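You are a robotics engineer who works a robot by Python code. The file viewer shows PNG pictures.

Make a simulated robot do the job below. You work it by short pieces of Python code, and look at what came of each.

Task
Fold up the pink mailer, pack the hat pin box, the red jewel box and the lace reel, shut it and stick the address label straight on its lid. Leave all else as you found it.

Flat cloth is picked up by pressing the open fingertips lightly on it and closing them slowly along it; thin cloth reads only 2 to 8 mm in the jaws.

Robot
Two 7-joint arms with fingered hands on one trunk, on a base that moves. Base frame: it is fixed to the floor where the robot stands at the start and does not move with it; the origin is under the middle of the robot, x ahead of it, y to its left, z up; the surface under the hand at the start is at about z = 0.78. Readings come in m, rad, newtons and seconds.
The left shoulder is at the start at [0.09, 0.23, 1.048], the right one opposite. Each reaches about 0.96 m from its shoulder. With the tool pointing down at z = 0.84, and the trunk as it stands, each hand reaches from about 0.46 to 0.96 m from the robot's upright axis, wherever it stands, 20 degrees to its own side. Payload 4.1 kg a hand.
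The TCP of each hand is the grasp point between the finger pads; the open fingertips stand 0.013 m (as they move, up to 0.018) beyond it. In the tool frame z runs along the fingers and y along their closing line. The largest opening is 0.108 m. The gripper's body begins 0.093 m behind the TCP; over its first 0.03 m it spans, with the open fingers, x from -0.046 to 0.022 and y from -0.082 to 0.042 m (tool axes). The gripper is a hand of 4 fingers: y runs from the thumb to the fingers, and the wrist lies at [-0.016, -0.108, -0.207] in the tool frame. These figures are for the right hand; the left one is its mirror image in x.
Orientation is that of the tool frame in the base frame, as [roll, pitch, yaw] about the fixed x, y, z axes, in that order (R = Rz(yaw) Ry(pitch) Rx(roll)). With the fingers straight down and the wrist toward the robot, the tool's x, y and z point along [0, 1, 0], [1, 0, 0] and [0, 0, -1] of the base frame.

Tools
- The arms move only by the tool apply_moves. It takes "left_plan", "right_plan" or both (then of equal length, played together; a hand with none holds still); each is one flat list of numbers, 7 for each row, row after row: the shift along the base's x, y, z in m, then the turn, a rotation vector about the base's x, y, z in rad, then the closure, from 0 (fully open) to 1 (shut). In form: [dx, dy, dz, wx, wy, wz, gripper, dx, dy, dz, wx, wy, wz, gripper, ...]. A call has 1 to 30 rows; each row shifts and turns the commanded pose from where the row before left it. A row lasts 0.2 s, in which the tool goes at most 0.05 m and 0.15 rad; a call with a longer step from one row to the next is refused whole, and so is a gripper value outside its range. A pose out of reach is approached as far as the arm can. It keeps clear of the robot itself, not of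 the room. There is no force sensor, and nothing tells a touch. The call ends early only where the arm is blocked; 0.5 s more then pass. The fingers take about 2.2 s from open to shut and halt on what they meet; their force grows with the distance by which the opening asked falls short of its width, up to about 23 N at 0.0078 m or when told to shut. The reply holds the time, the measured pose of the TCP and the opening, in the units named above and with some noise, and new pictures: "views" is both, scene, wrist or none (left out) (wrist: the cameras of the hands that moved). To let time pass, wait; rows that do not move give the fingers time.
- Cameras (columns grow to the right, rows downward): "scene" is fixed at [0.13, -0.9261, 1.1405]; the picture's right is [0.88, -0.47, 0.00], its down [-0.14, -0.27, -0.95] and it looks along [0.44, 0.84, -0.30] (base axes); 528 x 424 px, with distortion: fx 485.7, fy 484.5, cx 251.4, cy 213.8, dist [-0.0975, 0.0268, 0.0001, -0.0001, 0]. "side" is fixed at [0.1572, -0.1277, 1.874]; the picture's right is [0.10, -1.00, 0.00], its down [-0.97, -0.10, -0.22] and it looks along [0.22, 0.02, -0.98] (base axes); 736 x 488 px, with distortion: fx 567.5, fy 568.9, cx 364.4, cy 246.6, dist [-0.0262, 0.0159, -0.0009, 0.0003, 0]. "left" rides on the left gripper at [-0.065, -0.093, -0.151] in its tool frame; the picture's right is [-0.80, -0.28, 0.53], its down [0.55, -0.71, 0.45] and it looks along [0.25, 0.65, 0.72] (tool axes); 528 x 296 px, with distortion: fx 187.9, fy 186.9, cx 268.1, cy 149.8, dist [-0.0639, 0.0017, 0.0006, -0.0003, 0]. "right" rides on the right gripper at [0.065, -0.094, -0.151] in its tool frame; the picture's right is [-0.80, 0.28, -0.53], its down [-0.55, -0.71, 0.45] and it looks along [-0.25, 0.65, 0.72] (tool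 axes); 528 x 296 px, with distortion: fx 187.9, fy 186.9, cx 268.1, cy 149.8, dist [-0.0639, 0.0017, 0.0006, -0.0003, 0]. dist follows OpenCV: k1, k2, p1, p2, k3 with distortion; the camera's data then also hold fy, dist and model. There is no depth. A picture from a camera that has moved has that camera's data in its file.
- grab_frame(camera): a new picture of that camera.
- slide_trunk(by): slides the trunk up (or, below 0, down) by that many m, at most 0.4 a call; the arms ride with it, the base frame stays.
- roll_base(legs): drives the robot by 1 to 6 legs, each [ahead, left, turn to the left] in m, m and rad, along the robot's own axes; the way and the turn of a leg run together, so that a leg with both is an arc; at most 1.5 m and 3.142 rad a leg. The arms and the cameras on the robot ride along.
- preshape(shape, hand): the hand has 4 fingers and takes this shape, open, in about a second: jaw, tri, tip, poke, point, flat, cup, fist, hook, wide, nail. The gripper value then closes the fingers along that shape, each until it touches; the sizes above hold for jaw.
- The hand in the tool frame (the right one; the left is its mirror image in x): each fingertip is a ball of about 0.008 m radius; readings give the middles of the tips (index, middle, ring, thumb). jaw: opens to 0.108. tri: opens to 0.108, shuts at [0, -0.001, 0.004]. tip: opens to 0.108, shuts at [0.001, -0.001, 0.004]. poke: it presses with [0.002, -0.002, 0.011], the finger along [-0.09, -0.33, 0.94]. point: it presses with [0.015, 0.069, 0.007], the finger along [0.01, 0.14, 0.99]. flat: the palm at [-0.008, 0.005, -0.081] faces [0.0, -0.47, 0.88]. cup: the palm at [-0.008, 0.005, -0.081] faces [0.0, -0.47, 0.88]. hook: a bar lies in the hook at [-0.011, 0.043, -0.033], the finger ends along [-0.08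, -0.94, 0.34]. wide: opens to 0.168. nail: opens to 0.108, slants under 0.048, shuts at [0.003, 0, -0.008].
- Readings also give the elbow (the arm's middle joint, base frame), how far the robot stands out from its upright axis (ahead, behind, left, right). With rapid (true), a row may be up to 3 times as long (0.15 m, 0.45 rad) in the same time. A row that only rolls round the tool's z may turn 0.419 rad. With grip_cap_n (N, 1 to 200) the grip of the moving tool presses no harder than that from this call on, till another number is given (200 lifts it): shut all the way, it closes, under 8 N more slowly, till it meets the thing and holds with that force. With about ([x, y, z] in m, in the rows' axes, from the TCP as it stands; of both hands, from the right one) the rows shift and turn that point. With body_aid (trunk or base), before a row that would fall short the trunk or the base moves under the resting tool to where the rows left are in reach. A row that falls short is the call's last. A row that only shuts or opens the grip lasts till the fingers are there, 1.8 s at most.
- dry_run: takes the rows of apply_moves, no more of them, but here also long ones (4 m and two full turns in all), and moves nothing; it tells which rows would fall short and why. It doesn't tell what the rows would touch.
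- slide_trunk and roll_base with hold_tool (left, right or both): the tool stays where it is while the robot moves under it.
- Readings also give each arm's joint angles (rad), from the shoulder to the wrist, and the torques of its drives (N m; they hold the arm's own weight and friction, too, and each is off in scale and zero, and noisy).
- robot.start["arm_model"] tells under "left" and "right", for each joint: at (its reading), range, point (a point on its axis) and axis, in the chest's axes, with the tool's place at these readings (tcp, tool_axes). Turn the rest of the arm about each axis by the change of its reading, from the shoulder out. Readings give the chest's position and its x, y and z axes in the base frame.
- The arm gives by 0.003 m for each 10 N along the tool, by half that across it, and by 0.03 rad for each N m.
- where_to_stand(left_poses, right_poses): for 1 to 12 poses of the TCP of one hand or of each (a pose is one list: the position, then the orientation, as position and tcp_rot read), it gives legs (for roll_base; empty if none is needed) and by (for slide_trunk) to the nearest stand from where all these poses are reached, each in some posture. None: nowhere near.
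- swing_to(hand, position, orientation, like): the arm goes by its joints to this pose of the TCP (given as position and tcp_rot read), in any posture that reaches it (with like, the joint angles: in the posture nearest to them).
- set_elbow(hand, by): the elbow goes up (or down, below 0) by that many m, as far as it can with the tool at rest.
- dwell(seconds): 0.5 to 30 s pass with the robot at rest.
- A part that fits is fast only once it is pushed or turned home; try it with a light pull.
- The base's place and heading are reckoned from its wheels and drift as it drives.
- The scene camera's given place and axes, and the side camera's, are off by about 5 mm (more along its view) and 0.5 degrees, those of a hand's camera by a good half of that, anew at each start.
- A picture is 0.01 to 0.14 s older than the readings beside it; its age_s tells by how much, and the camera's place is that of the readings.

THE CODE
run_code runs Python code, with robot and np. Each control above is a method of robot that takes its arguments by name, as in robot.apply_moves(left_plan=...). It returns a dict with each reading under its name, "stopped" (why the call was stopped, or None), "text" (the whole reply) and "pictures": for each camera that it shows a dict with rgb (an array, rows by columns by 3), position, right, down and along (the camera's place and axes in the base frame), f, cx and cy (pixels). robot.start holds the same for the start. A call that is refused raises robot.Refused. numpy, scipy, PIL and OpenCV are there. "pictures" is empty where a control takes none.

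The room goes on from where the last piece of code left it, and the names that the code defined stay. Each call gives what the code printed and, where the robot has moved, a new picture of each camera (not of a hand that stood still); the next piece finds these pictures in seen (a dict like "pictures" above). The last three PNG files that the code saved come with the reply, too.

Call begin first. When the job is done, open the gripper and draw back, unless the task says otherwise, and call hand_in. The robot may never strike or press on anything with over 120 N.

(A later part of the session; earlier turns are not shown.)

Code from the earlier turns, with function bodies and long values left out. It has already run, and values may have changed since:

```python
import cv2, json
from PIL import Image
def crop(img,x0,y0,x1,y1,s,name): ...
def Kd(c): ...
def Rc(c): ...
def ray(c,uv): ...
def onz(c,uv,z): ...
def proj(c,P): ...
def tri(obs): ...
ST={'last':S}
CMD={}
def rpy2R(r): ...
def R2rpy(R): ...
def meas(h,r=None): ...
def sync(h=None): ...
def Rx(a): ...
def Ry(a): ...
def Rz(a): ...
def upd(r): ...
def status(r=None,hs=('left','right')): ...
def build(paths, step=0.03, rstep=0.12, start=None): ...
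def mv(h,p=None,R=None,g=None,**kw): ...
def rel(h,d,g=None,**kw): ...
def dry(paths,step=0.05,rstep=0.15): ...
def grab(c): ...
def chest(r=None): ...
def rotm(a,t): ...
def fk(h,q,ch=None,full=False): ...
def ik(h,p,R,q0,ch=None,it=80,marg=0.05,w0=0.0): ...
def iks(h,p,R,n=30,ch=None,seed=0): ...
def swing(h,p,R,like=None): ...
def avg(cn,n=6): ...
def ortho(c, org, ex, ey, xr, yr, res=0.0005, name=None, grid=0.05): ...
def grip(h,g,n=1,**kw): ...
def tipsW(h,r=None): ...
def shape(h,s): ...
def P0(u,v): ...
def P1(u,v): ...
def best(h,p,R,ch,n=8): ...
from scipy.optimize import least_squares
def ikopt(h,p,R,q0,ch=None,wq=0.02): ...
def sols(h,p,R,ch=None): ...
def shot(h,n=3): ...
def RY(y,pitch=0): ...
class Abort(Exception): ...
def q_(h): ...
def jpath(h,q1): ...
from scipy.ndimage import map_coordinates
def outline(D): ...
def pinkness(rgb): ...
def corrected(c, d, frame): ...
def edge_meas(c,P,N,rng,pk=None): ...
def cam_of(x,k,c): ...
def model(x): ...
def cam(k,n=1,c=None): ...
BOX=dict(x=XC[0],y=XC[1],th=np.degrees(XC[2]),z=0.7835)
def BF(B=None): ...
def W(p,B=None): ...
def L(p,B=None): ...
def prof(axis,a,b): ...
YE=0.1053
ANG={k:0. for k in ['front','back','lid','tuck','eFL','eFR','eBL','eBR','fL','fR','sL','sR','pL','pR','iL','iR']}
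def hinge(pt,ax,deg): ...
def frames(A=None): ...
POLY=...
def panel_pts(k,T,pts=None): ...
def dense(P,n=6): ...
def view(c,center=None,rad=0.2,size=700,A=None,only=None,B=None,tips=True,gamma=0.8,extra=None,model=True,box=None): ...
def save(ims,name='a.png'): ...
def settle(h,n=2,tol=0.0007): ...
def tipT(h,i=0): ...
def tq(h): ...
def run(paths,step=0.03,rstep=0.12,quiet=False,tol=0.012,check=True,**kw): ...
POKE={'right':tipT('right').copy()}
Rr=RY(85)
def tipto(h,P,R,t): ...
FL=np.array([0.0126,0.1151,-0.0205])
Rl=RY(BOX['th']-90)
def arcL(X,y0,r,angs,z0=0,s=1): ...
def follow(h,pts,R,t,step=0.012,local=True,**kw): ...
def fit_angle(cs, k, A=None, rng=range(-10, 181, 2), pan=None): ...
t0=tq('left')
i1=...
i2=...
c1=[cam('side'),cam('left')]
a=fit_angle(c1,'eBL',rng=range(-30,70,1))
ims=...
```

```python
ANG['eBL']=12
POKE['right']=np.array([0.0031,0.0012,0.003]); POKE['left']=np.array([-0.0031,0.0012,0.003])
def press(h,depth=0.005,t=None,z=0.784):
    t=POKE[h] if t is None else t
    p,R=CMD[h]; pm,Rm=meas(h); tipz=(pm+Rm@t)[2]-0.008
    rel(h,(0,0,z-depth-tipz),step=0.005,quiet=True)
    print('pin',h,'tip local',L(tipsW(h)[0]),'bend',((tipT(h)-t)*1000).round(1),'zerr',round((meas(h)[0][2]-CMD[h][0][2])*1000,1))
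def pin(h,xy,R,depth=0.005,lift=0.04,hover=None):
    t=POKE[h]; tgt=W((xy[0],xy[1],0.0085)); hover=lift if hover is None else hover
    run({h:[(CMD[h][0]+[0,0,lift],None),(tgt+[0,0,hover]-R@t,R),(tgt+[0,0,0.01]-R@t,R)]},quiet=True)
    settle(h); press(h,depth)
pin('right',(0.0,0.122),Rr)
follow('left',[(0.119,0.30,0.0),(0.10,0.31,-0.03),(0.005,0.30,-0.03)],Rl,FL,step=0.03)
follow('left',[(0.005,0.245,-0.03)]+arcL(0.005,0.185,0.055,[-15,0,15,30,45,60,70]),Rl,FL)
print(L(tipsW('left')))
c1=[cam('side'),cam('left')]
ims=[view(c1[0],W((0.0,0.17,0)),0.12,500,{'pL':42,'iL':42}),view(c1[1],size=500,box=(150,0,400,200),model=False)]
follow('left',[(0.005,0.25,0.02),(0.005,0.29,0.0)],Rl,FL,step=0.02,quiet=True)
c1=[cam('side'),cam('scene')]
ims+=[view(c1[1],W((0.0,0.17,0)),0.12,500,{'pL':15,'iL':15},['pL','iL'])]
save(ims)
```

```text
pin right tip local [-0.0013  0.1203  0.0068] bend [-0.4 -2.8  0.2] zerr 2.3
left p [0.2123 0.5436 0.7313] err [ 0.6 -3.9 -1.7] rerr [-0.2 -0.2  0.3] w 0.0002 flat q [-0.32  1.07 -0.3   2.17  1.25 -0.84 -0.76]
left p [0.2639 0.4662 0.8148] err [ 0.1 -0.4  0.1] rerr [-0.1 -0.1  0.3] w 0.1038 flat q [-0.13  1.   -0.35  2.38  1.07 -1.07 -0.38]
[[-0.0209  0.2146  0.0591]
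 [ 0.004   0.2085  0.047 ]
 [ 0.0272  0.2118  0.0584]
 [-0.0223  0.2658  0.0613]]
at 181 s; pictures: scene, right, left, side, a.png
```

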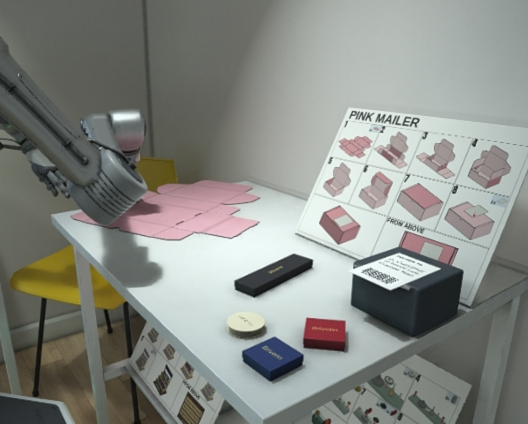

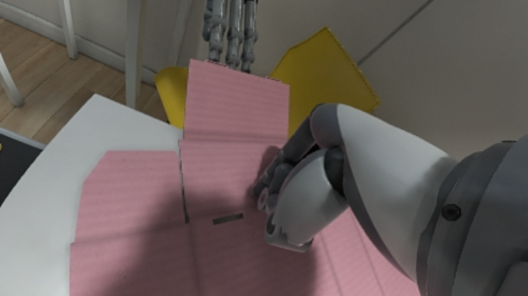

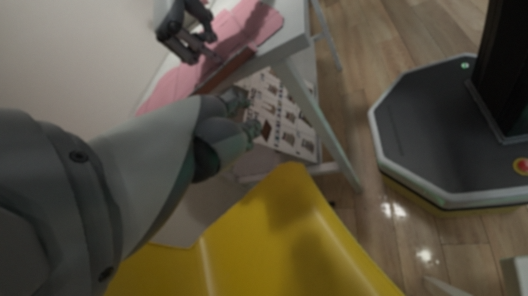

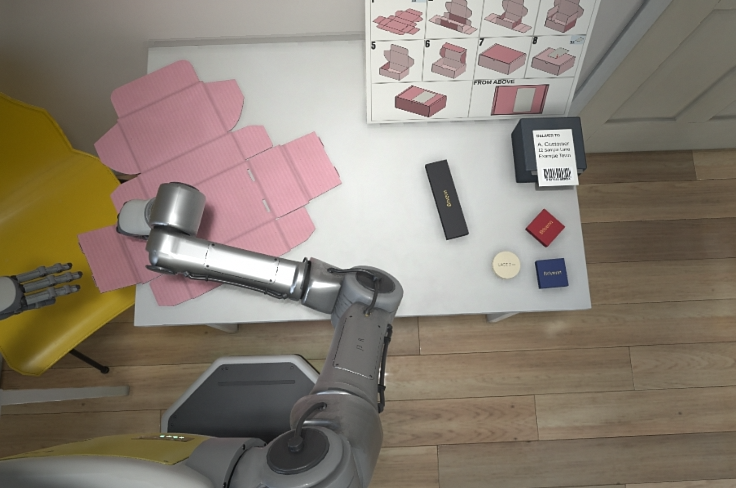

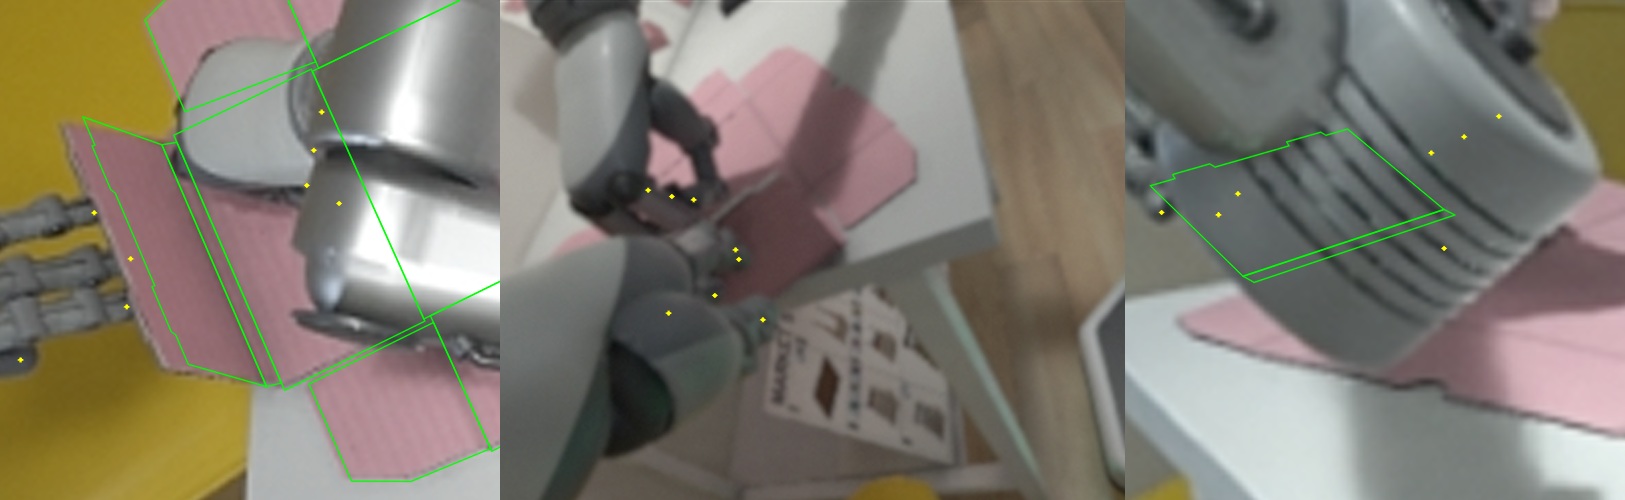

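```python
def edge_samples(k,sp=0.008):
    P=np.array(POLY[k],float); cen=P.mean(0); out=[]
    for i in range(len(P)):
        a,b=P[i],P[(i+1)%len(P)]; l=np.linalg.norm(b-a)
        if l<0.012: continue
        t=(b-a)/l; n=np.array([t[1],-t[0]]); n*=np.sign(n@((a+b)/2-cen))
        m=max(1,int((l-0.008)/sp))
        for u in (np.arange(m)+0.5)/m: out.append(np.r_[a+t*(0.004+u*(l-0.008)),t,n])
    return np.array(out)
ES={k:edge_samples(k) for k in POLY}
def model_edges(A,B,pans):
    T=frames(A); o,R=BF(B); P=[];Tt=[];N=[]
    for k in pans:
        e=ES[k]; M=R@T[k][:3,:2]
        P.append(e[:,:2]@M.T+R@T[k][:3,3]+o); Tt.append(e[:,2:4]@M.T); N.append(e[:,4:6]@M.T)
    return np.concatenate(P),np.concatenate(Tt),np.concatenate(N)
def chroma(rgb):
    f=rgb.astype(float); return (f[...,0]*0.7+f[...,2]*0.3-f[...,1])
def emeas(c,pk,P,Tt,N,rng):
    q=(P-c['position'])@Rc(c).T; ok=(q[:,2]>0.02)&(np.hypot(q[:,0],q[:,1])<2*q[:,2])
    uv=proj(c,P); t=proj(c,P+Tt*0.001)-uv; t/=np.linalg.norm(t,axis=1,keepdims=True)+1e-12
    n=np.c_[t[:,1],-t[:,0]]; n*=np.sign(((proj(c,P+N*0.001)-uv)*n).sum(1))[:,None]
    s=np.arange(-rng,rng+.01,0.25); Q=uv[:,None]+s[None,:,None]*n[:,None]
    Hh,Ww=pk.shape; ok&=(Q[...,0].min(1)>1)&(Q[...,1].min(1)>1)&(Q[...,0].max(1)<Ww-2)&(Q[...,1].max(1)<Hh-2)
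    V=np.mean([map_coordinates(pk,[Q[...,1]+k*t[:,1:2],Q[...,0]+k*t[:,0:1]],order=1) for k in (-1,0,1)],0)
    hi=V[:,:4].mean(1); lo=V[:,-4:].mean(1); m=(hi+lo)/2
    cr=(V[:,:-1]>=m[:,None])&(V[:,1:]<m[:,None]); ok&=(hi>12)&(lo<0.35*hi)&(cr.sum(1)==1)
    j=cr.argmax(1); i=np.arange(len(P)); ss=s[j]+0.25*(V[i,j]-m)/(V[i,j]-V[i,j+1]+1e-9)
    return np.where(ok)[0],(uv+ss[:,None]*n)[ok],n[ok]
def fit(cs,pose=True,angs=(),pans=None,rngs=(8,6,4,3),A=None,B=None,apply=True,verbose=True):
    A={**ANG,**(A or {})}; B=dict(B or BOX); pans=pans or list(POLY); pks=[chroma(c['rgb']) for c in cs]
    angs=[(a,) if isinstance(a,str) else a for a in angs]
    def unpack(x):
        b=dict(B); a=dict(A)
        if pose: b['x']+=x[0]/1000; b['y']+=x[1]/1000; b['th']+=x[2]/3
        for g,v in zip(angs,x[3:]):
            for k in g: a[k]+=v
        return a,b
    x=np.zeros(3+len(angs))
    for rng in rngs:
        E=model_edges(*unpack(x),pans); M=[emeas(c,pk,*E,rng) for c,pk in zip(cs,pks)]
        def res(x):
            P=model_edges(*unpack(x),pans)[0]
            return np.concatenate([((proj(c,P[i])-uv)*n).sum(1) for c,(i,uv,n) in zip(cs,M) if len(i)]+[x*0.02])
        s=least_squares(res,x,loss='cauchy',f_scale=max(0.5,rng/5)); x=s.x
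    a,b=unpack(x); r=res(x)[:-len(x)]
    if verbose: print('fit n',[len(m[0]) for m in M],'med %.2f'%np.median(np.abs(r)),{k:round(float(v),4) for k,v in b.items()},{k:round(float(a[k]),1) for g in angs for k in g})
    if apply: ANG.update(a); BOX.update(b)
    return a,b
ANG.update(pL=12,iL=12)
cs=[cam('side',2),cam('right',2)]
fit(cs,angs=[('pL','iL'),'eBL'])
save([view(cs[0],W((0.08,0,0)),0.33,700),view(cs[1],size=700,box=(0,0,400,296))])
```

```text
fit n [172, 37] med 0.17 {'x': 0.4437, 'y': 0.2049, 'th': 32.5538, 'z': 0.7835} {'pL': 17.2, 'iL': 17.2, 'eBL': 8.3}
at 181 s; pictures: a.png
```

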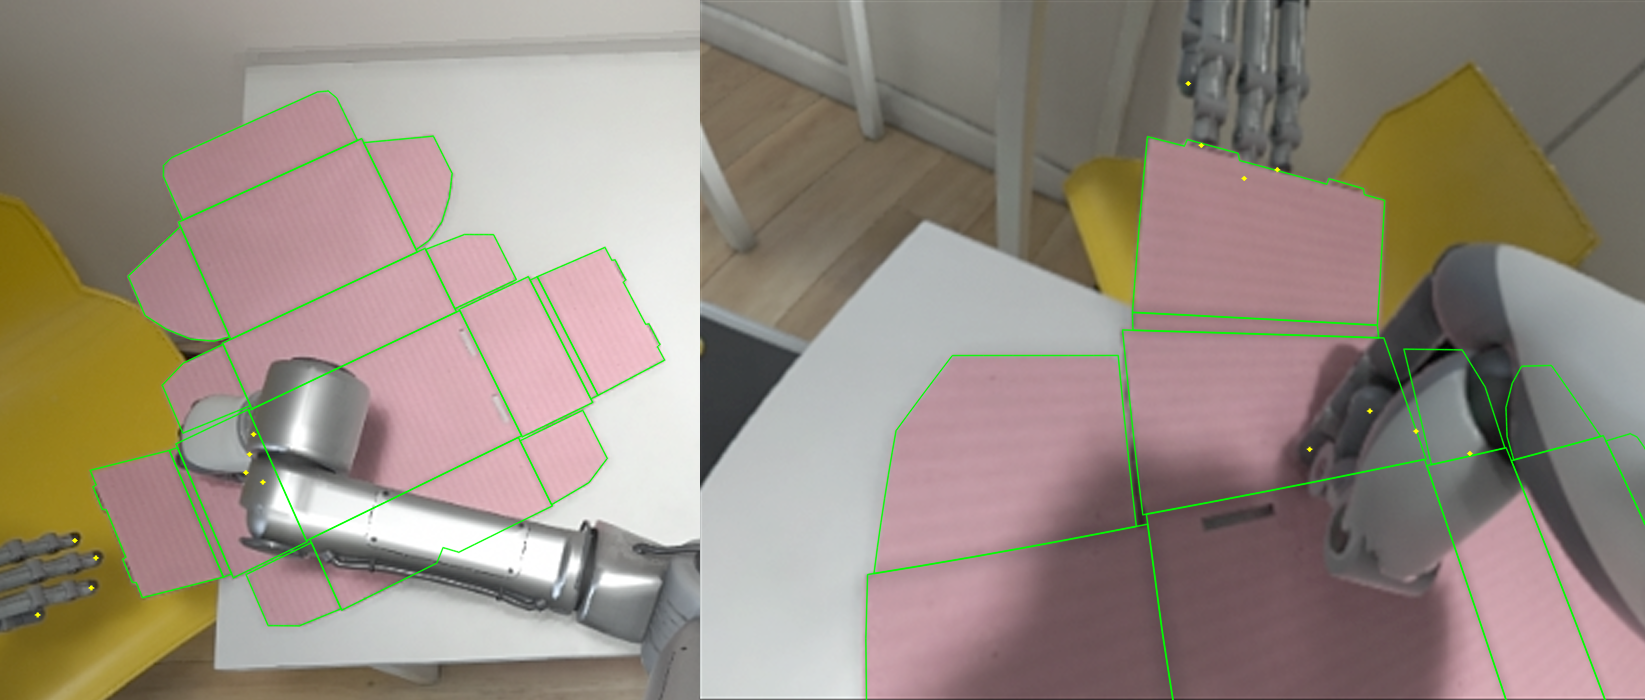

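```python
def drag(h,yaw0,at,newB,depth=0.005,n=None,hover=0.05,lift=True):
    # press the open jaw on the blank at local point 'at' and carry it to the pose newB
    R0=RY(yaw0); p0=W((at[0],at[1],0)); zc=0.784+0.008+0.003
    run({h:[(np.r_[CMD[h][0][:2],max(CMD[h][0][2],zc+hover)],None),(np.r_[p0[:2],zc+hover],R0),(np.r_[p0[:2],zc+0.01],R0)]},quiet=True)
    settle(h); t0=np.array(ST['last'][h+'_fingertips'])
    rel(h,(0,0,zc-depth-meas(h)[0][2]),step=0.005,quiet=True)
    print('bend',((np.array(ST['last'][h+'_fingertips'])-t0)*1000).round(1).tolist(),'zerr',round((meas(h)[0][2]-CMD[h][0][2])*1000,1))
    carry(h,newB)
    if lift: rel(h,(0,0,hover),quiet=True)
def carry(h,newB,step=0.012,rstep=0.05):
    B0=dict(BOX); B1={**BOX,**newB}; p0,R0=CMD[h]; l=L(p0); wp=[]
    for t in np.linspace(0,1,7)[1:]:
        B={k:B0[k]+(B1[k]-B0[k])*t for k in B0}; wp.append((W(l,B),Rz(B['th']-B0['th'])@R0))
    run({h:wp},step=step,rstep=rstep); BOX.update(B1)
follow('left',[(0.005,0.34,0.02),(0.05,0.36,0.12)],Rl,FL,step=0.03,quiet=True)
rel('right',(0,0,0.05),quiet=True); shape('right','jaw')
drag('right',70,(0,0),dict(x=0.43,y=0.215,th=60))
mv('right',(0.42,-0.02,0.92),RY(80))
cs=[cam('side',2)]
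fit(cs,rngs=(14,10,6,4,3))
save([view(cs[0],W((0.05,0,0)),0.36,800)])
```

```text
bend [[0.0, 0.0, 0.0], [-0.3, -1.5, -2.5], [0.0, 0.0, 0.0], [0.0, 0.0, 0.0]] zerr 4.6
right p [0.4328 0.2127 0.7948] err [ 2.8 -2.3  4.9] rerr [ 0.6  0.1 -0. ] w 0.1042 jaw q [ 0.66  0.54 -0.97  1.87  1.1  -1.11 -0.42]
right p [ 0.4216 -0.0229  0.9217] err [ 1.6 -2.9  1.7] rerr [-0.3  0.1  0.4] w 0.1049 jaw q [ 0.41  1.14 -0.55  2.31  1.37 -1.1  -0.27]
fit n [32] med 0.42 {'x': 0.4358, 'y': 0.2074, 'th': 59.1924, 'z': 0.7835} {}
at 196 s; pictures: scene, right, left, side, a.png
```

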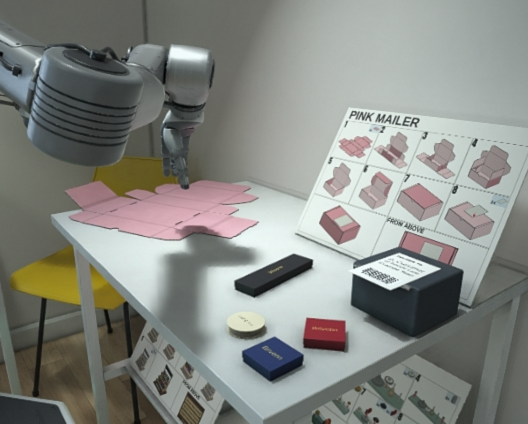

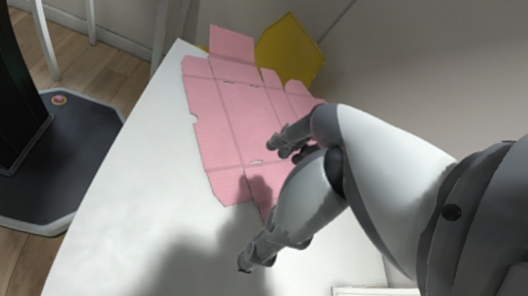

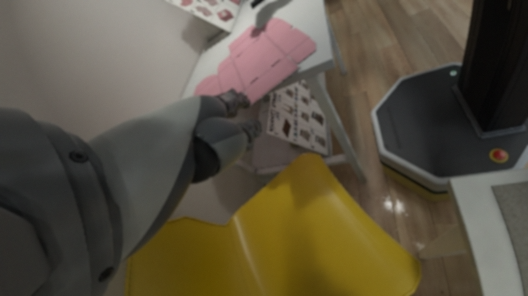

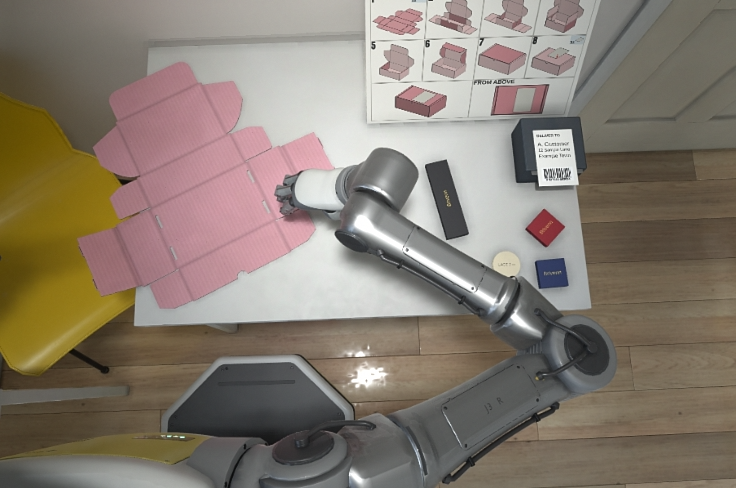

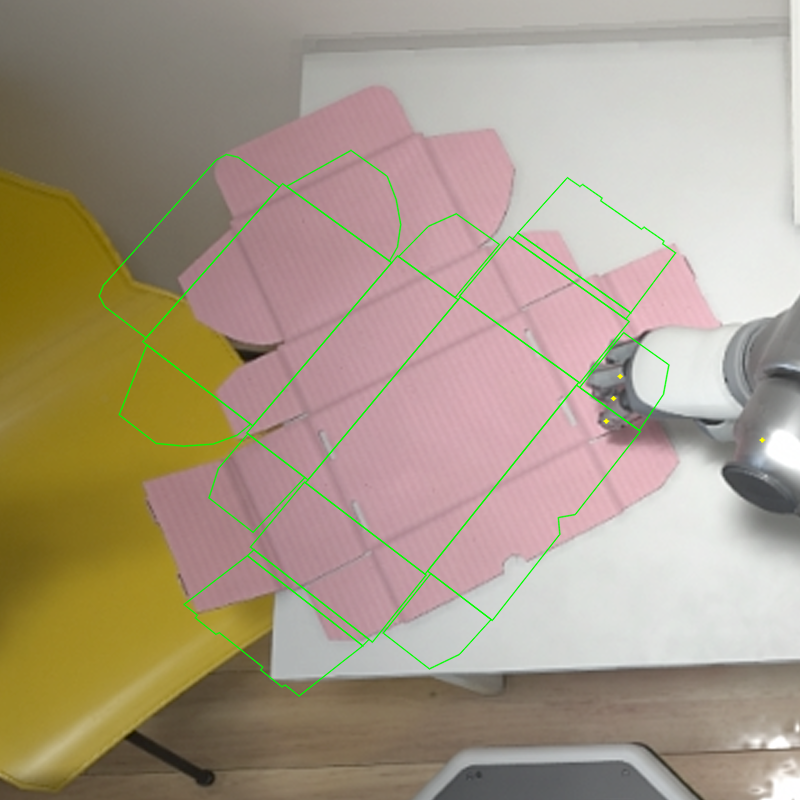

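```python
BOX.update(x=0.4437,y=0.2049,th=32.55)
fit([cam('side',2)],rngs=(8,6,4,3))
shape('right','flat'); print(ST['last']['right_fingertips'])
FR=np.array([-0.0115,0.1148,-0.0205]); FT={'left':FL,'right':FR}
def two_drag(at,Rs,newB,depth=0.007,hover=0.07,lift=True,step=0.012):
    hs=list(at); zc=0.784+0.008
    P={h:W((at[h][0],at[h][1],0)) for h in hs}
    def pose(h,P,z): return (np.r_[P[:2],z]-Rs[h]@FT[h],Rs[h])
    run({h:[pose(h,P[h],zc+hover),pose(h,P[h],zc+0.01)] for h in hs},quiet=True)
    for h in hs: settle(h)
    run({h:[pose(h,P[h],zc-depth)] for h in hs},step=0.006,quiet=True)
    for h in hs: print(h,'tips z',(tipsW(h)[:,2]-0.008).round(4),'bend',((tipT(h,1)-FT[h])*1000).round(1),'zerr',round((meas(h)[0][2]-CMD[h][0][2])*1000,1))
    B0=dict(BOX); B1={**BOX,**newB}; wp={h:[] for h in hs}
    for t in np.linspace(0,1,9)[1:]:
        B={k:B0[k]+(B1[k]-B0[k])*t for k in B0}
        for h in hs: wp[h].append(pose(h,W((at[h][0],at[h][1],0),B),zc-depth))
    run(wp,step=step); BOX.update(B1)
    if lift: run({h:[(CMD[h][0]+[0,0,0.02],None),(CMD[h][0]+[0,0,hover],None)] for h in hs},quiet=True)
def locate(c=None,dth=40,dxy=0.08):
    # coarse search of the pose by mask overlap, then edge fit
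    c=c or cam('side',2); pk=chroma(c['rgb'])>14; pk[:125,360:]=False; pk[:,500:]=False
    pk&=(c['rgb'][...,2].astype(int)>0.6*c['rgb'][...,0])
    T=frames(); polys=[panel_pts(k,T) for k in POLY]
    def score(v):
        B={**BOX,'x':v[0],'y':v[1],'th':v[2]}; m=np.zeros(pk.shape,np.uint8)
        for P in polys: cv2.fillPoly(m,[(proj(c,W(P,B))*8).round().astype(np.int32)],1,8,3)
        return -(m[pk].sum()-0.3*m[~pk].sum())
    from scipy.optimize import minimize
    best=None
    for d in np.linspace(-dth,dth,5):
        v0=np.array([BOX['x'],BOX['y'],BOX['th']+d])
        s=minimize(score,v0,method='Nelder-Mead',options=dict(initial_simplex=[v0,v0+[0.02,0,0],v0+[0,0.02,0],v0+[0,0,6]],xatol=5e-4,fatol=3,maxfev=150))
        if best is None or s.fun<best.fun: best=s
    BOX.update(x=best.x[0],y=best.x[1],th=best.x[2]); fit([c],rngs=(6,4,3)); return c
two_drag({'left':(0.0,0.115),'right':(0.0,-0.17)},{'left':RY(-55),'right':RY(95)},dict(x=0.43,y=0.215,th=60))
c=locate()
save([view(c,W((0.05,0,0)),0.36,800)])
```

```text
fit n [171] med 0.14 {'x': 0.4397, 'y': 0.2045, 'th': 33.2461, 'z': 0.7835} {}
[[0.0125, 0.1003, -0.0222], [-0.0114, 0.114, -0.0214], [-0.0348, 0.1061, -0.0269], [0.0138, 0.0525, -0.0299]]
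left tips z [0.7859 0.7818 0.7846 0.7879] bend [-1.9  0.2 -2.7] zerr 1.1
right tips z [0.7826 0.7823 0.7866 0.791 ] bend [-0.8  0.5 -0.8] zerr 4.5
left p [0.2539 0.3571 0.7652] err [-0.2 -2.5  0.7] rerr [-0.5 -0.6  0.5] w 0.1038 flat q [-0.09  0.79 -0.68  2.37  0.62 -1.06 -0.16]
right p [0.5764 0.0136 0.7678] err [ 0.6 -1.   3.3] rerr [ 0.1 -0.   0.1] w 0.0 flat q [ 0.69  0.72 -0.74  1.44  1.52 -1.18 -1.03]
fit n [167] med 0.14 {'x': 0.4333, 'y': 0.2017, 'th': 37.0419, 'z': 0.7835} {}
at 210 s; pictures: scene, right, left, side, a.png
```

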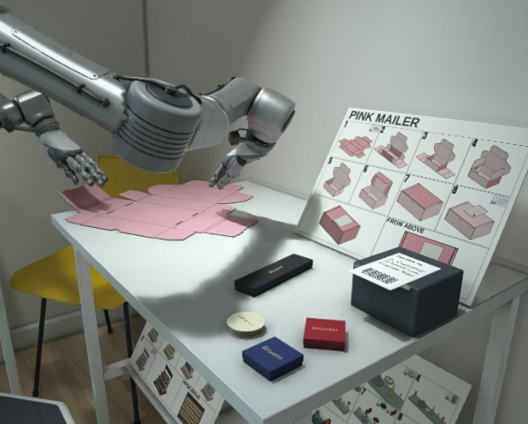

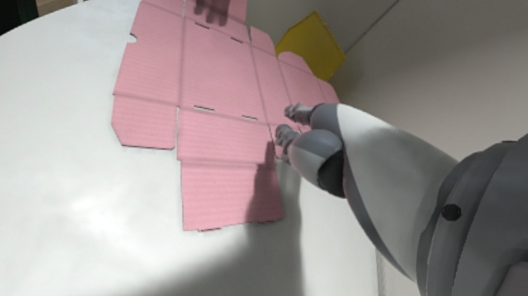

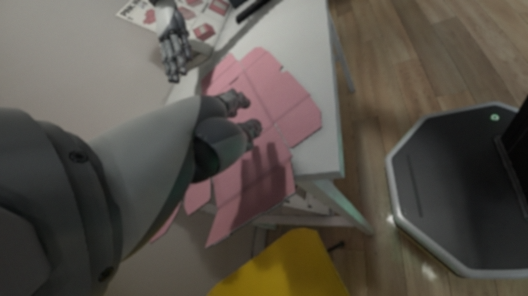

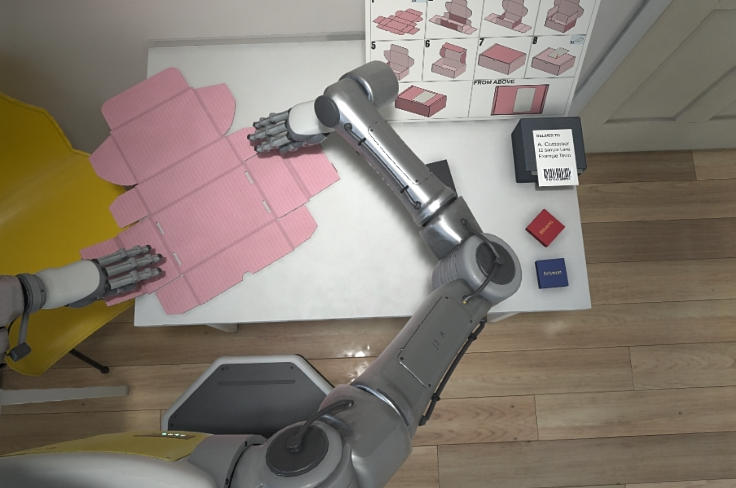

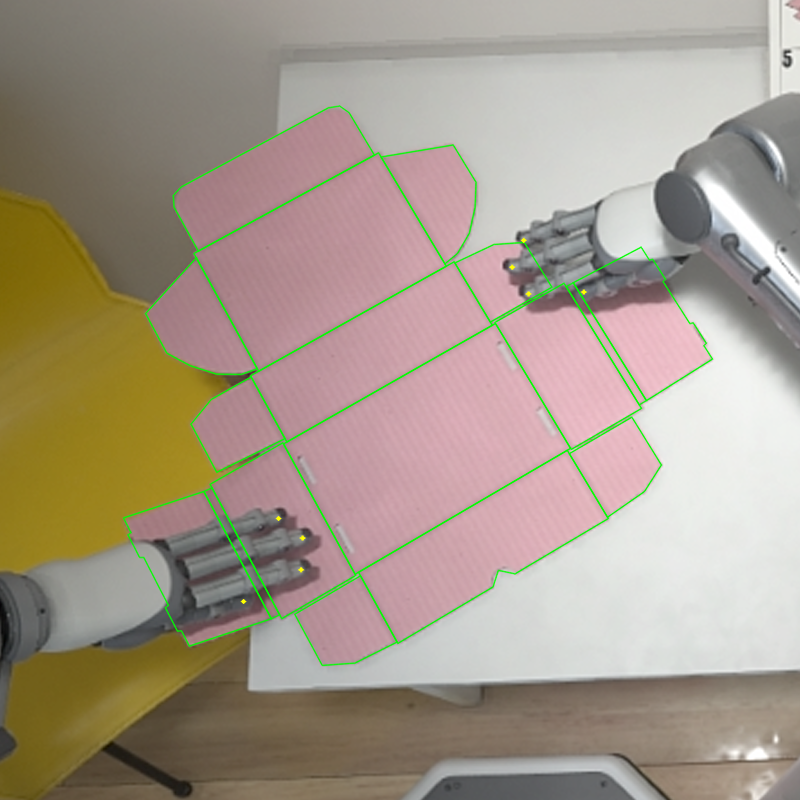

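```python
mv('left',tipto('left',W((0.22,0.24,0.10)),RY(BOX['th']-110),FL),RY(BOX['th']-110))
Rl=RY(BOX['th']-110)
rel('right',(-0.1,0.03,0.04),quiet=True); shape('right','poke')
Rr=RY(BOX['th']+20,-25); print(Rr@np.array([-0.09,-0.33,0.94]))
pin('right',(0.008,0.03),Rr,depth=0.006,lift=0.0,hover=0.06)
follow('left',[(0.22,0.22,-0.04),(0.222,0.14,-0.04)],Rl,FL,step=0.025)
def p1(t):
    el=max(0,min(t,22+0.2*t)); T=frames({'back':t,'lid':0.6*el,'fL':0.6*el})
    return panel_pts('fL',T,[(0.222,0.138,-0.011)])[0]
print([p1(t).round(3) for t in (0,20,40,60,80,92)])
follow('left',[p1(t) for t in (0,10,20,30,40)],Rl,FL,step=0.015)
print(L(tipsW('left')),tipT('right'))
cs=[cam('side'),cam('scene'),cam('right')]
A={'back':40,'lid':18,'fL':18}
save([view(cs[0],W((0.1,0,0.05)),0.25,600,A),view(cs[1],W((0.1,0,0.05)),0.25,600,A)])
```

```text
left p [0.4208 0.6308 0.863 ] err [ 2.3 -1.4  0. ] rerr [-0.3 -0.2  0.1] w 0.1038 flat q [ 0.99  1.39 -1.34  1.62  2.28 -0.88 -1.35]
[ 0.1289  0.0334 -0.9914]
pin right tip local [0.0057 0.0308 0.0047] bend [-0.2 -0.8  0.9] zerr 3.6
left p [0.4793 0.552  0.7227] err [-1.1 -1.6 -0.3] rerr [ 0.1 -0.3  0.3] w 0.1038 flat q [ 0.92  1.   -1.4   1.32  2.17 -0.74 -1.36]
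[array([ 0.222,  0.138, -0.011]), array([0.207, 0.139, 0.065]), array([0.166, 0.139, 0.116]), array([0.115, 0.139, 0.142]), array([0.059, 0.139, 0.148]), array([0.025, 0.139, 0.141])]
left p [0.4354 0.5182 0.879 ] err [-0.3 -0.9  0.3] rerr [ 0.1 -0.3  0.3] w 0.1038 flat q [ 1.16  1.33 -1.5   1.87  2.06 -0.67 -0.97]
[[0.1443 0.1581 0.1229]
 [0.1644 0.1403 0.1181]
 [0.1892 0.1401 0.1215]
 [0.1604 0.2067 0.1253]] [ 0.0023 -0.0051  0.0005]
at 226 s; pictures: scene, right, left, side, a.png
```

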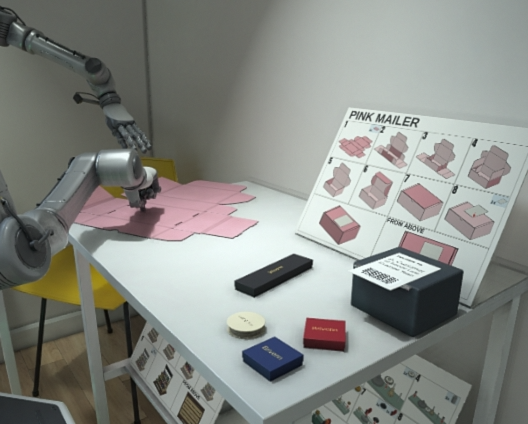

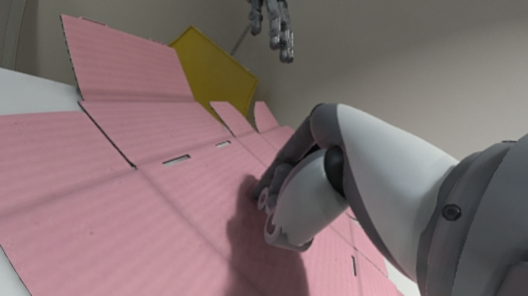

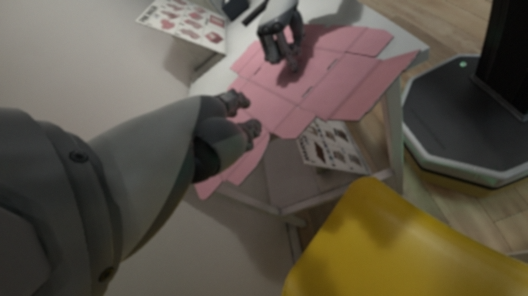

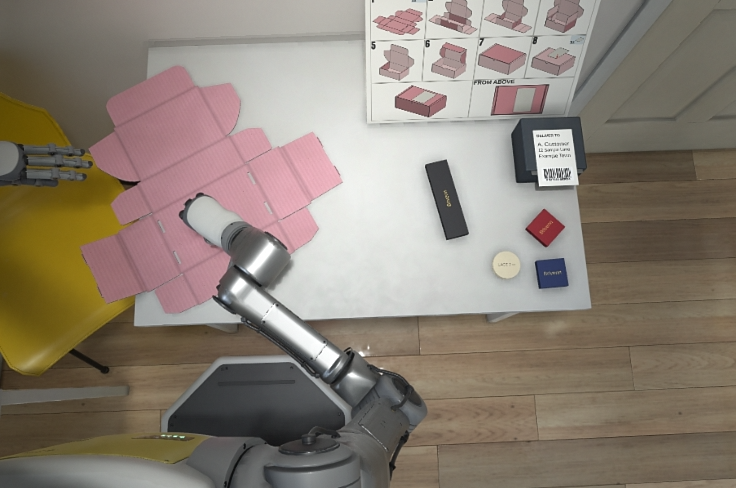

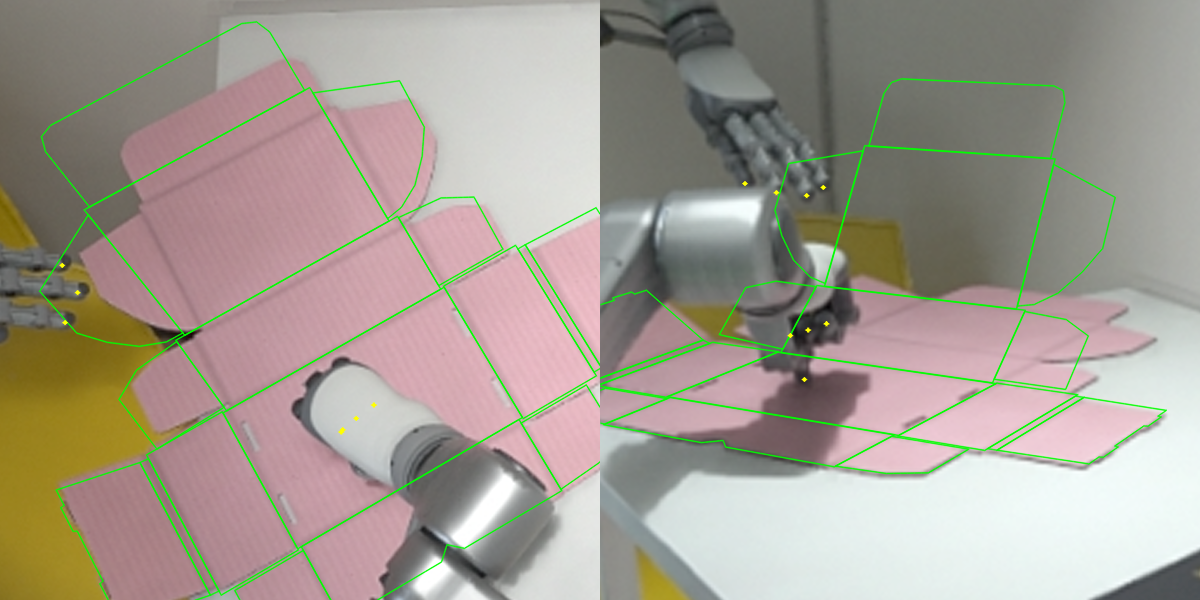

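```python
cs=[cam('side',2),cam('scene',2),cam('right',2),cam('left',2)]
ANG.update(fL=15)
fit(cs,angs=['back','lid','fL','eBL',('pL','iL')])
print(L(tipsW('right'))[0],tipT('right'))
Rl=RY(BOX['th']-118,-25)
IL=np.array([-0.0119,0.1012,-0.023])
follow('left',[(0.19,0.21,0.11)],CMD['left'][1],FL,step=0.025,quiet=True)
follow('left',[(0.245,0.215,0.05),(0.245,0.21,-0.035)],Rl,IL,step=0.025)
follow('left',[(0.235,0.085,-0.03)],Rl,IL,step=0.015)
settle('left'); print(L(tipsW('left')))
cs=[cam('side'),cam('scene'),cam('left')]
save([view(cs[0],W((0.2,0.1,0.0)),0.2,600),view(cs[2],size=600,box=(130,0,430,200),model=False)])
```

```text
fit n [167, 139, 83, 139] med 0.21 {'x': 0.4339, 'y': 0.1983, 'th': 35.3802, 'z': 0.7835} {'back': 0.7, 'lid': -0.4, 'fL': 22.4, 'eBL': 10.0, 'pL': 16.0, 'iL': 16.0}
[0.0007 0.0304 0.0053] [ 0.0023 -0.0051  0.0005]
Traceback (most recent call last):
  File "code29", line 9, in <module>
    follow('left',[(0.245,0.215,0.05),(0.245,0.21,-0.035)],Rl,IL,step=0.025)
    ~~~~~~^^^^^^^^^^^^^^^^^^^^^^^^^^^^^^^^^^^^^^^^^^^^^^^^^^^^^^^^^^^^^^^^^^
  File "code21", line 4, in follow
    return run({h:[(tipto(h,W(p) if local else p,R,t),R) for p in pts]},step=step,**kw)
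  File "code19", line 78, in run
    if 'fall short' in d['text']: raise Abort('DRY (chunk %d): '%a+d['text'][:700])
                                  ^^^^^^^^^^^^^^^^^^^^^^^^^^^^^^^^^^^^^^^^^^^^^^^^^
Abort: DRY (chunk 0): left hand would fall short: row 6, 7, 8, 9, 10 (row 6: the arm is stretched; short by 0.009 m and 0.035 rad; the last pose is in reach with the trunk moved by -0.15 m; with body_aid the robot looks for a place from which the rows are in reach)
left fingertips at the last pose, as now bent (base frame): [[0.51, 0.509, 0.754], [0.536, 0.501, 0.753], [0.558, 0.514, 0.753], [0.503, 0.556, 0.735]]
at 227 s; pictures: scene, left, side
```

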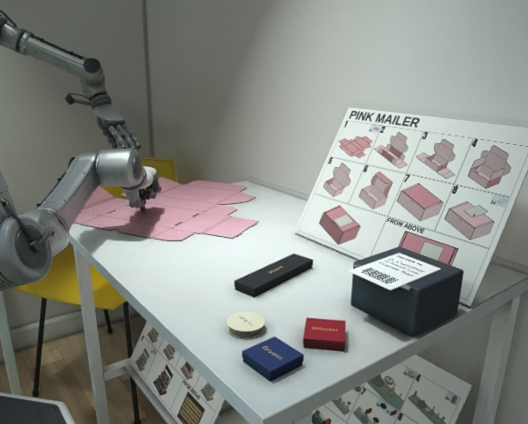

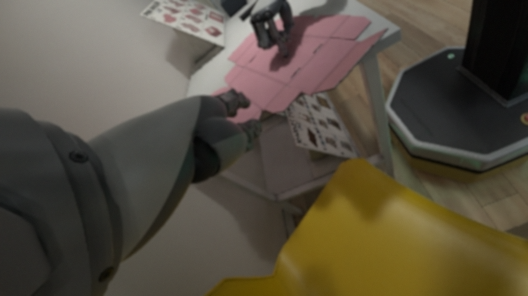

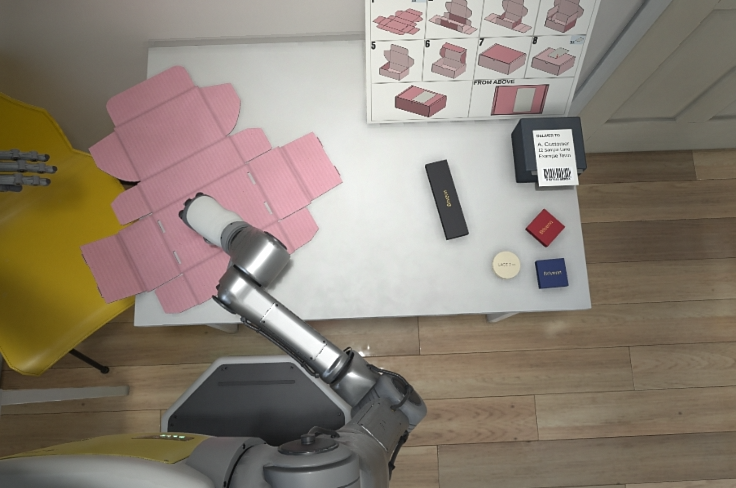

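```python
rel('right',(0,0,0.04),quiet=True)
r=upd(robot.slide_trunk(by=-0.12,hold_tool='both')); sync(); status(); print(r['chest position'])
Rr=RY(BOX['th']+15,-27)
pin('right',(0.035,0.04),Rr,depth=0.007,lift=0.0,hover=0.03)
Rl=RY(BOX['th']-110,-20)
follow('left',[(0.245,0.215,0.05),(0.245,0.21,-0.035)],Rl,IL,step=0.025)
follow('left',[(0.235,0.083,-0.028)],Rl,IL,step=0.015)
settle('left'); print(L(tipsW('left')))
cs=[cam('side'),cam('scene'),cam('left')]
save([view(cs[0],W((0.2,0.1,0.0)),0.2,600),view(cs[2],size=600,box=(130,0,430,200),model=False)])
```

```text
left p [0.421  0.584  0.8739] err [0. 0. 0.] rerr [0. 0. 0.] w 0.1038 flat q [ 1.25  1.52 -1.38  1.85  2.26 -0.92 -1.08]
right p [0.421  0.2255 0.8304] err [0. 0. 0.] rerr [0. 0. 0.] w 0.0 poke q [ 0.3   0.33 -0.7   2.32  0.33 -1.18  0.22]
[-0.0774, 0.1426, 1.1223]
pin right tip local [0.0359 0.0395 0.0058] bend [-1.5  1.8  0.8] zerr 3.7
left p [0.4993 0.5994 0.692 ] err [-1.1  0.8 -0.3] rerr [ 0.1  0.3 -0.1] w 0.1038 flat q [ 0.86  1.02 -1.05  0.98  2.49 -1.22 -1.72]
left p [0.566  0.4889 0.6971] err [ 0.3 -0.4 -2.2] rerr [-0.2  0.  -0. ] w 0.1038 flat q [ 0.94  0.86 -1.07  1.02  2.4  -1.06 -1.57]
[[ 0.2348  0.0815 -0.0229]
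 [ 0.2529  0.0614 -0.0262]
 [ 0.2794  0.0627 -0.0238]
 [ 0.2505  0.1278 -0.0383]]
at 240 s; pictures: scene, right, left, side, a.png
```

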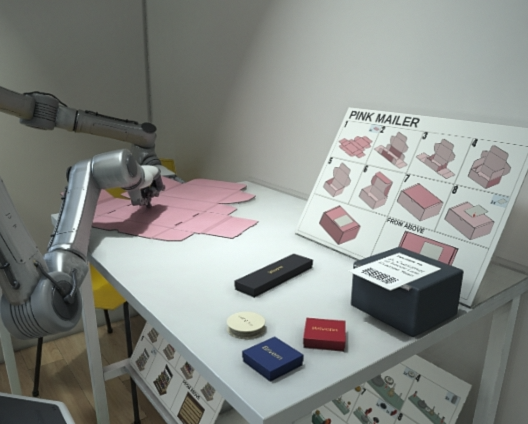

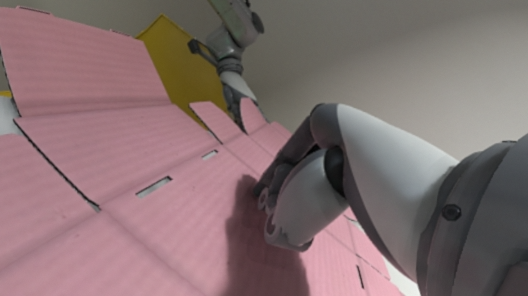

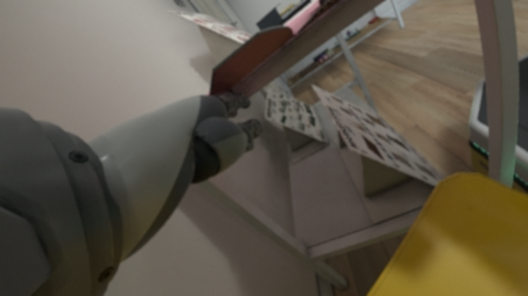

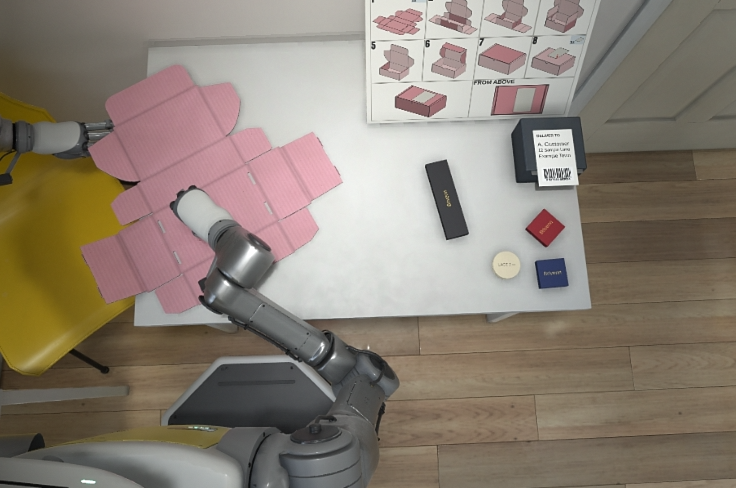

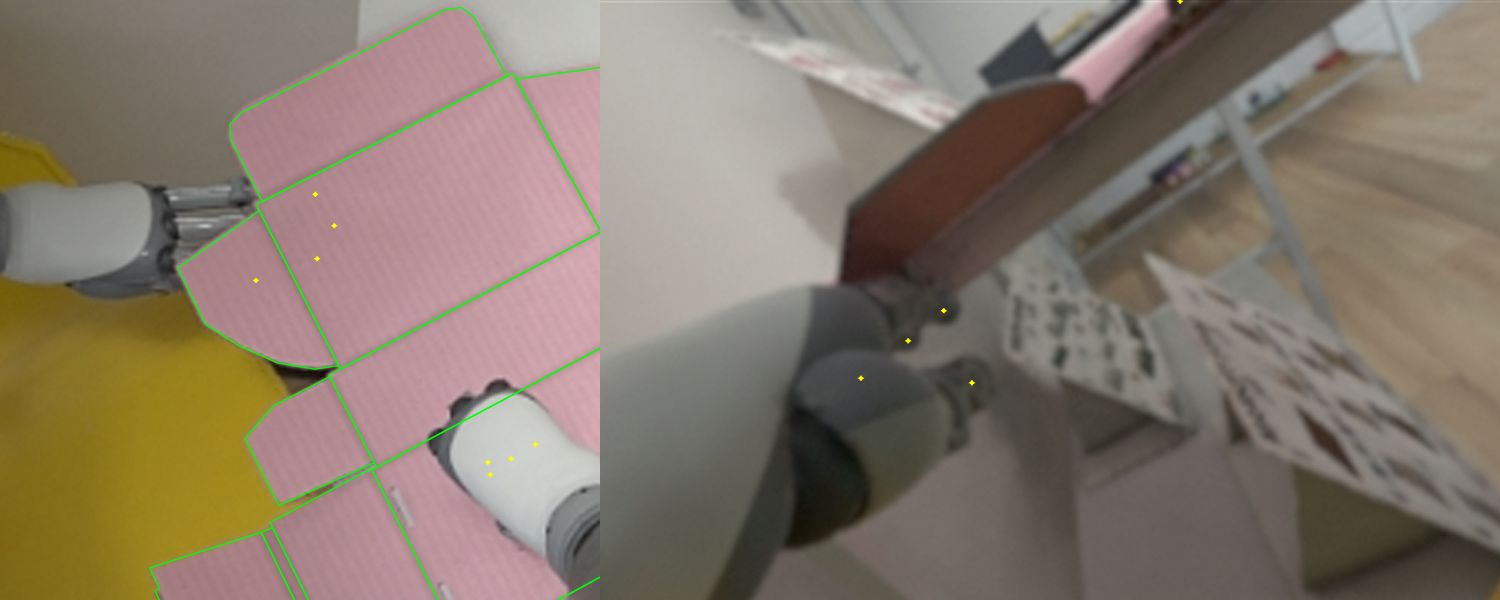

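```python
def p1(t,X=0.21,Y=0.068):
    el=max(0,min(t,22+0.2*t)); T=frames({'back':t,'lid':0.55*el})
    return panel_pts('lid',T,[(X,Y,-0.011)])[0]
follow('left',[p1(2,0.233,0.081),p1(7,0.225,0.075),p1(14,0.215,0.07),p1(22),p1(30),p1(40)],Rl,IL,step=0.012)
print(L(tipsW('left')),tipT('right'),L(tipsW('right'))[0])
cs=[cam('side'),cam('scene'),cam('right')]
ANG.update(back=40,lid=16)
fit(cs[:2],angs=['back','lid','fL'],rngs=(12,8,6,4))
save([view(cs[0],W((0.1,0,0.05)),0.25,600),view(cs[1],W((0.1,0,0.05)),0.25,600)])
```

```text
left p [0.5247 0.4397 0.8227] err [ 1.8 -0.7 -1.9] rerr [ 0.3  0.5 -0. ] w 0.1038 flat q [ 1.08  1.14 -1.18  1.59  2.42 -0.82 -1.23]
[[0.1719 0.0663 0.0978]
 [0.1892 0.0454 0.0965]
 [0.2158 0.0467 0.0988]
 [0.1867 0.1119 0.0851]] [ 0.0035 -0.0002  0.0025] [0.0337 0.0397 0.0055]
fit n [173, 145] med 0.22 {'x': 0.4327, 'y': 0.1973, 'th': 34.6266, 'z': 0.7835} {'back': 44.4, 'lid': 9.5, 'fL': 23.1}
at 244 s; pictures: scene, left, side, a.png
```

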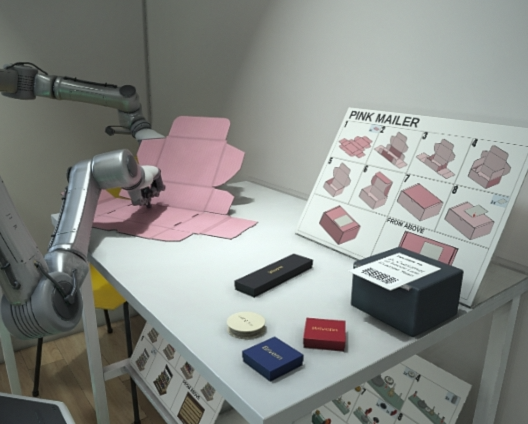

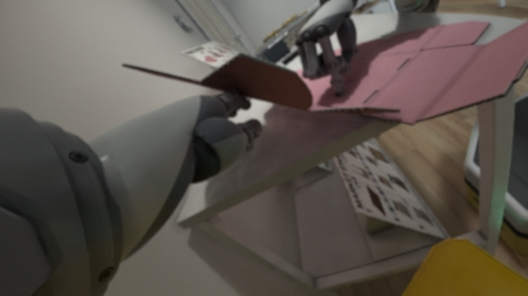

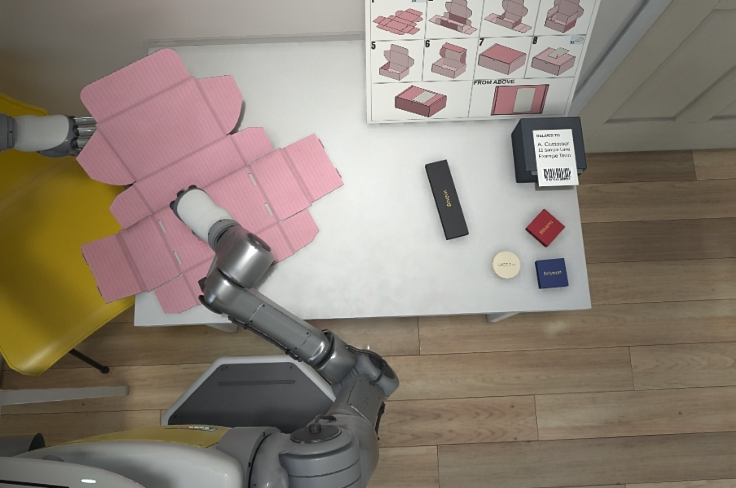

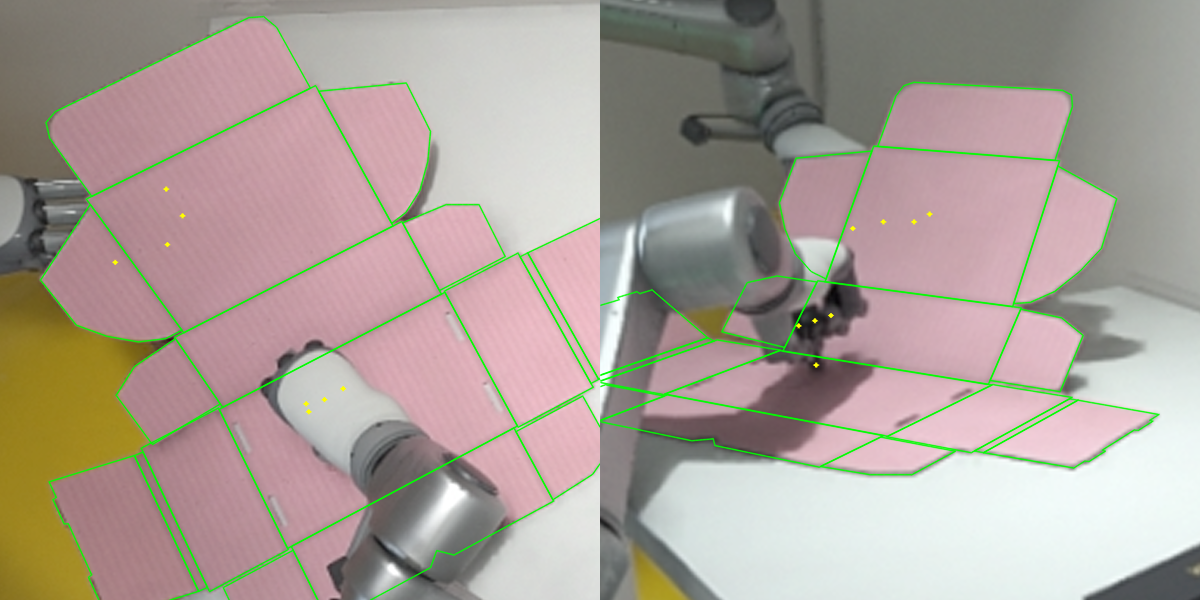

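```python
def p1(t,X=0.195,Y=0.045):
    el=max(0,min(t,22+0.2*t)); T=frames({'back':t,'lid':0.3*el})
    return panel_pts('lid',T,[(X,Y,-0.011)])[0]
Rl=RY(BOX['th']-122,-12)
follow('left',[p1(50,0.205,0.06),p1(58,0.2,0.05),p1(66),p1(74),p1(82),p1(88)],Rl,IL,step=0.012)
print(L(tipsW('left')),tipT('right'),L(tipsW('right'))[0])
cs=[cam('side'),cam('scene'),cam('right')]
ANG.update(back=88,lid=12)
fit(cs[:2],angs=['back','lid','fL'],rngs=(12,8,6,4))
ims=[view(cs[1],W((0.05,0,0.1)),0.25,500)]
follow('left',[p1(75),p1(60),p1(45),(0.2,0.06,0.07)],Rl,IL,step=0.02,quiet=True)
cs=[cam('side'),cam('scene'),cam('right')]
ANG.update(back=50,lid=0)
fit(cs[:2],angs=['back','lid','fL'],rngs=(12,8,6,4))
save(ims+[view(cs[0],W((0.1,0,0.05)),0.25,500),view(cs[1],W((0.1,0,0.05)),0.25,500)])
```

```text
left p [0.479  0.3728 0.8677] err [3.7 2.  1. ] rerr [ 0.2 -0.2  0.2] w 0.0003 flat q [ 1.26  1.15 -1.29  1.83  2.28 -0.85 -1.04]
[[0.0763 0.0431 0.1317]
 [0.0895 0.021  0.1274]
 [0.1155 0.0165 0.1314]
 [0.1012 0.0874 0.1242]] [ 0.0038 -0.0062  0.0014] [0.0292 0.0408 0.0049]
fit n [160, 148] med 0.23 {'x': 0.4283, 'y': 0.1929, 'th': 34.9252, 'z': 0.7835} {'back': 86.7, 'lid': 6.9, 'fL': 22.0}
fit n [171, 144] med 0.20 {'x': 0.4261, 'y': 0.1912, 'th': 35.2103, 'z': 0.7835} {'back': 46.9, 'lid': -2.0, 'fL': 22.7}
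at 249 s; pictures: scene, left, side, a.png
```

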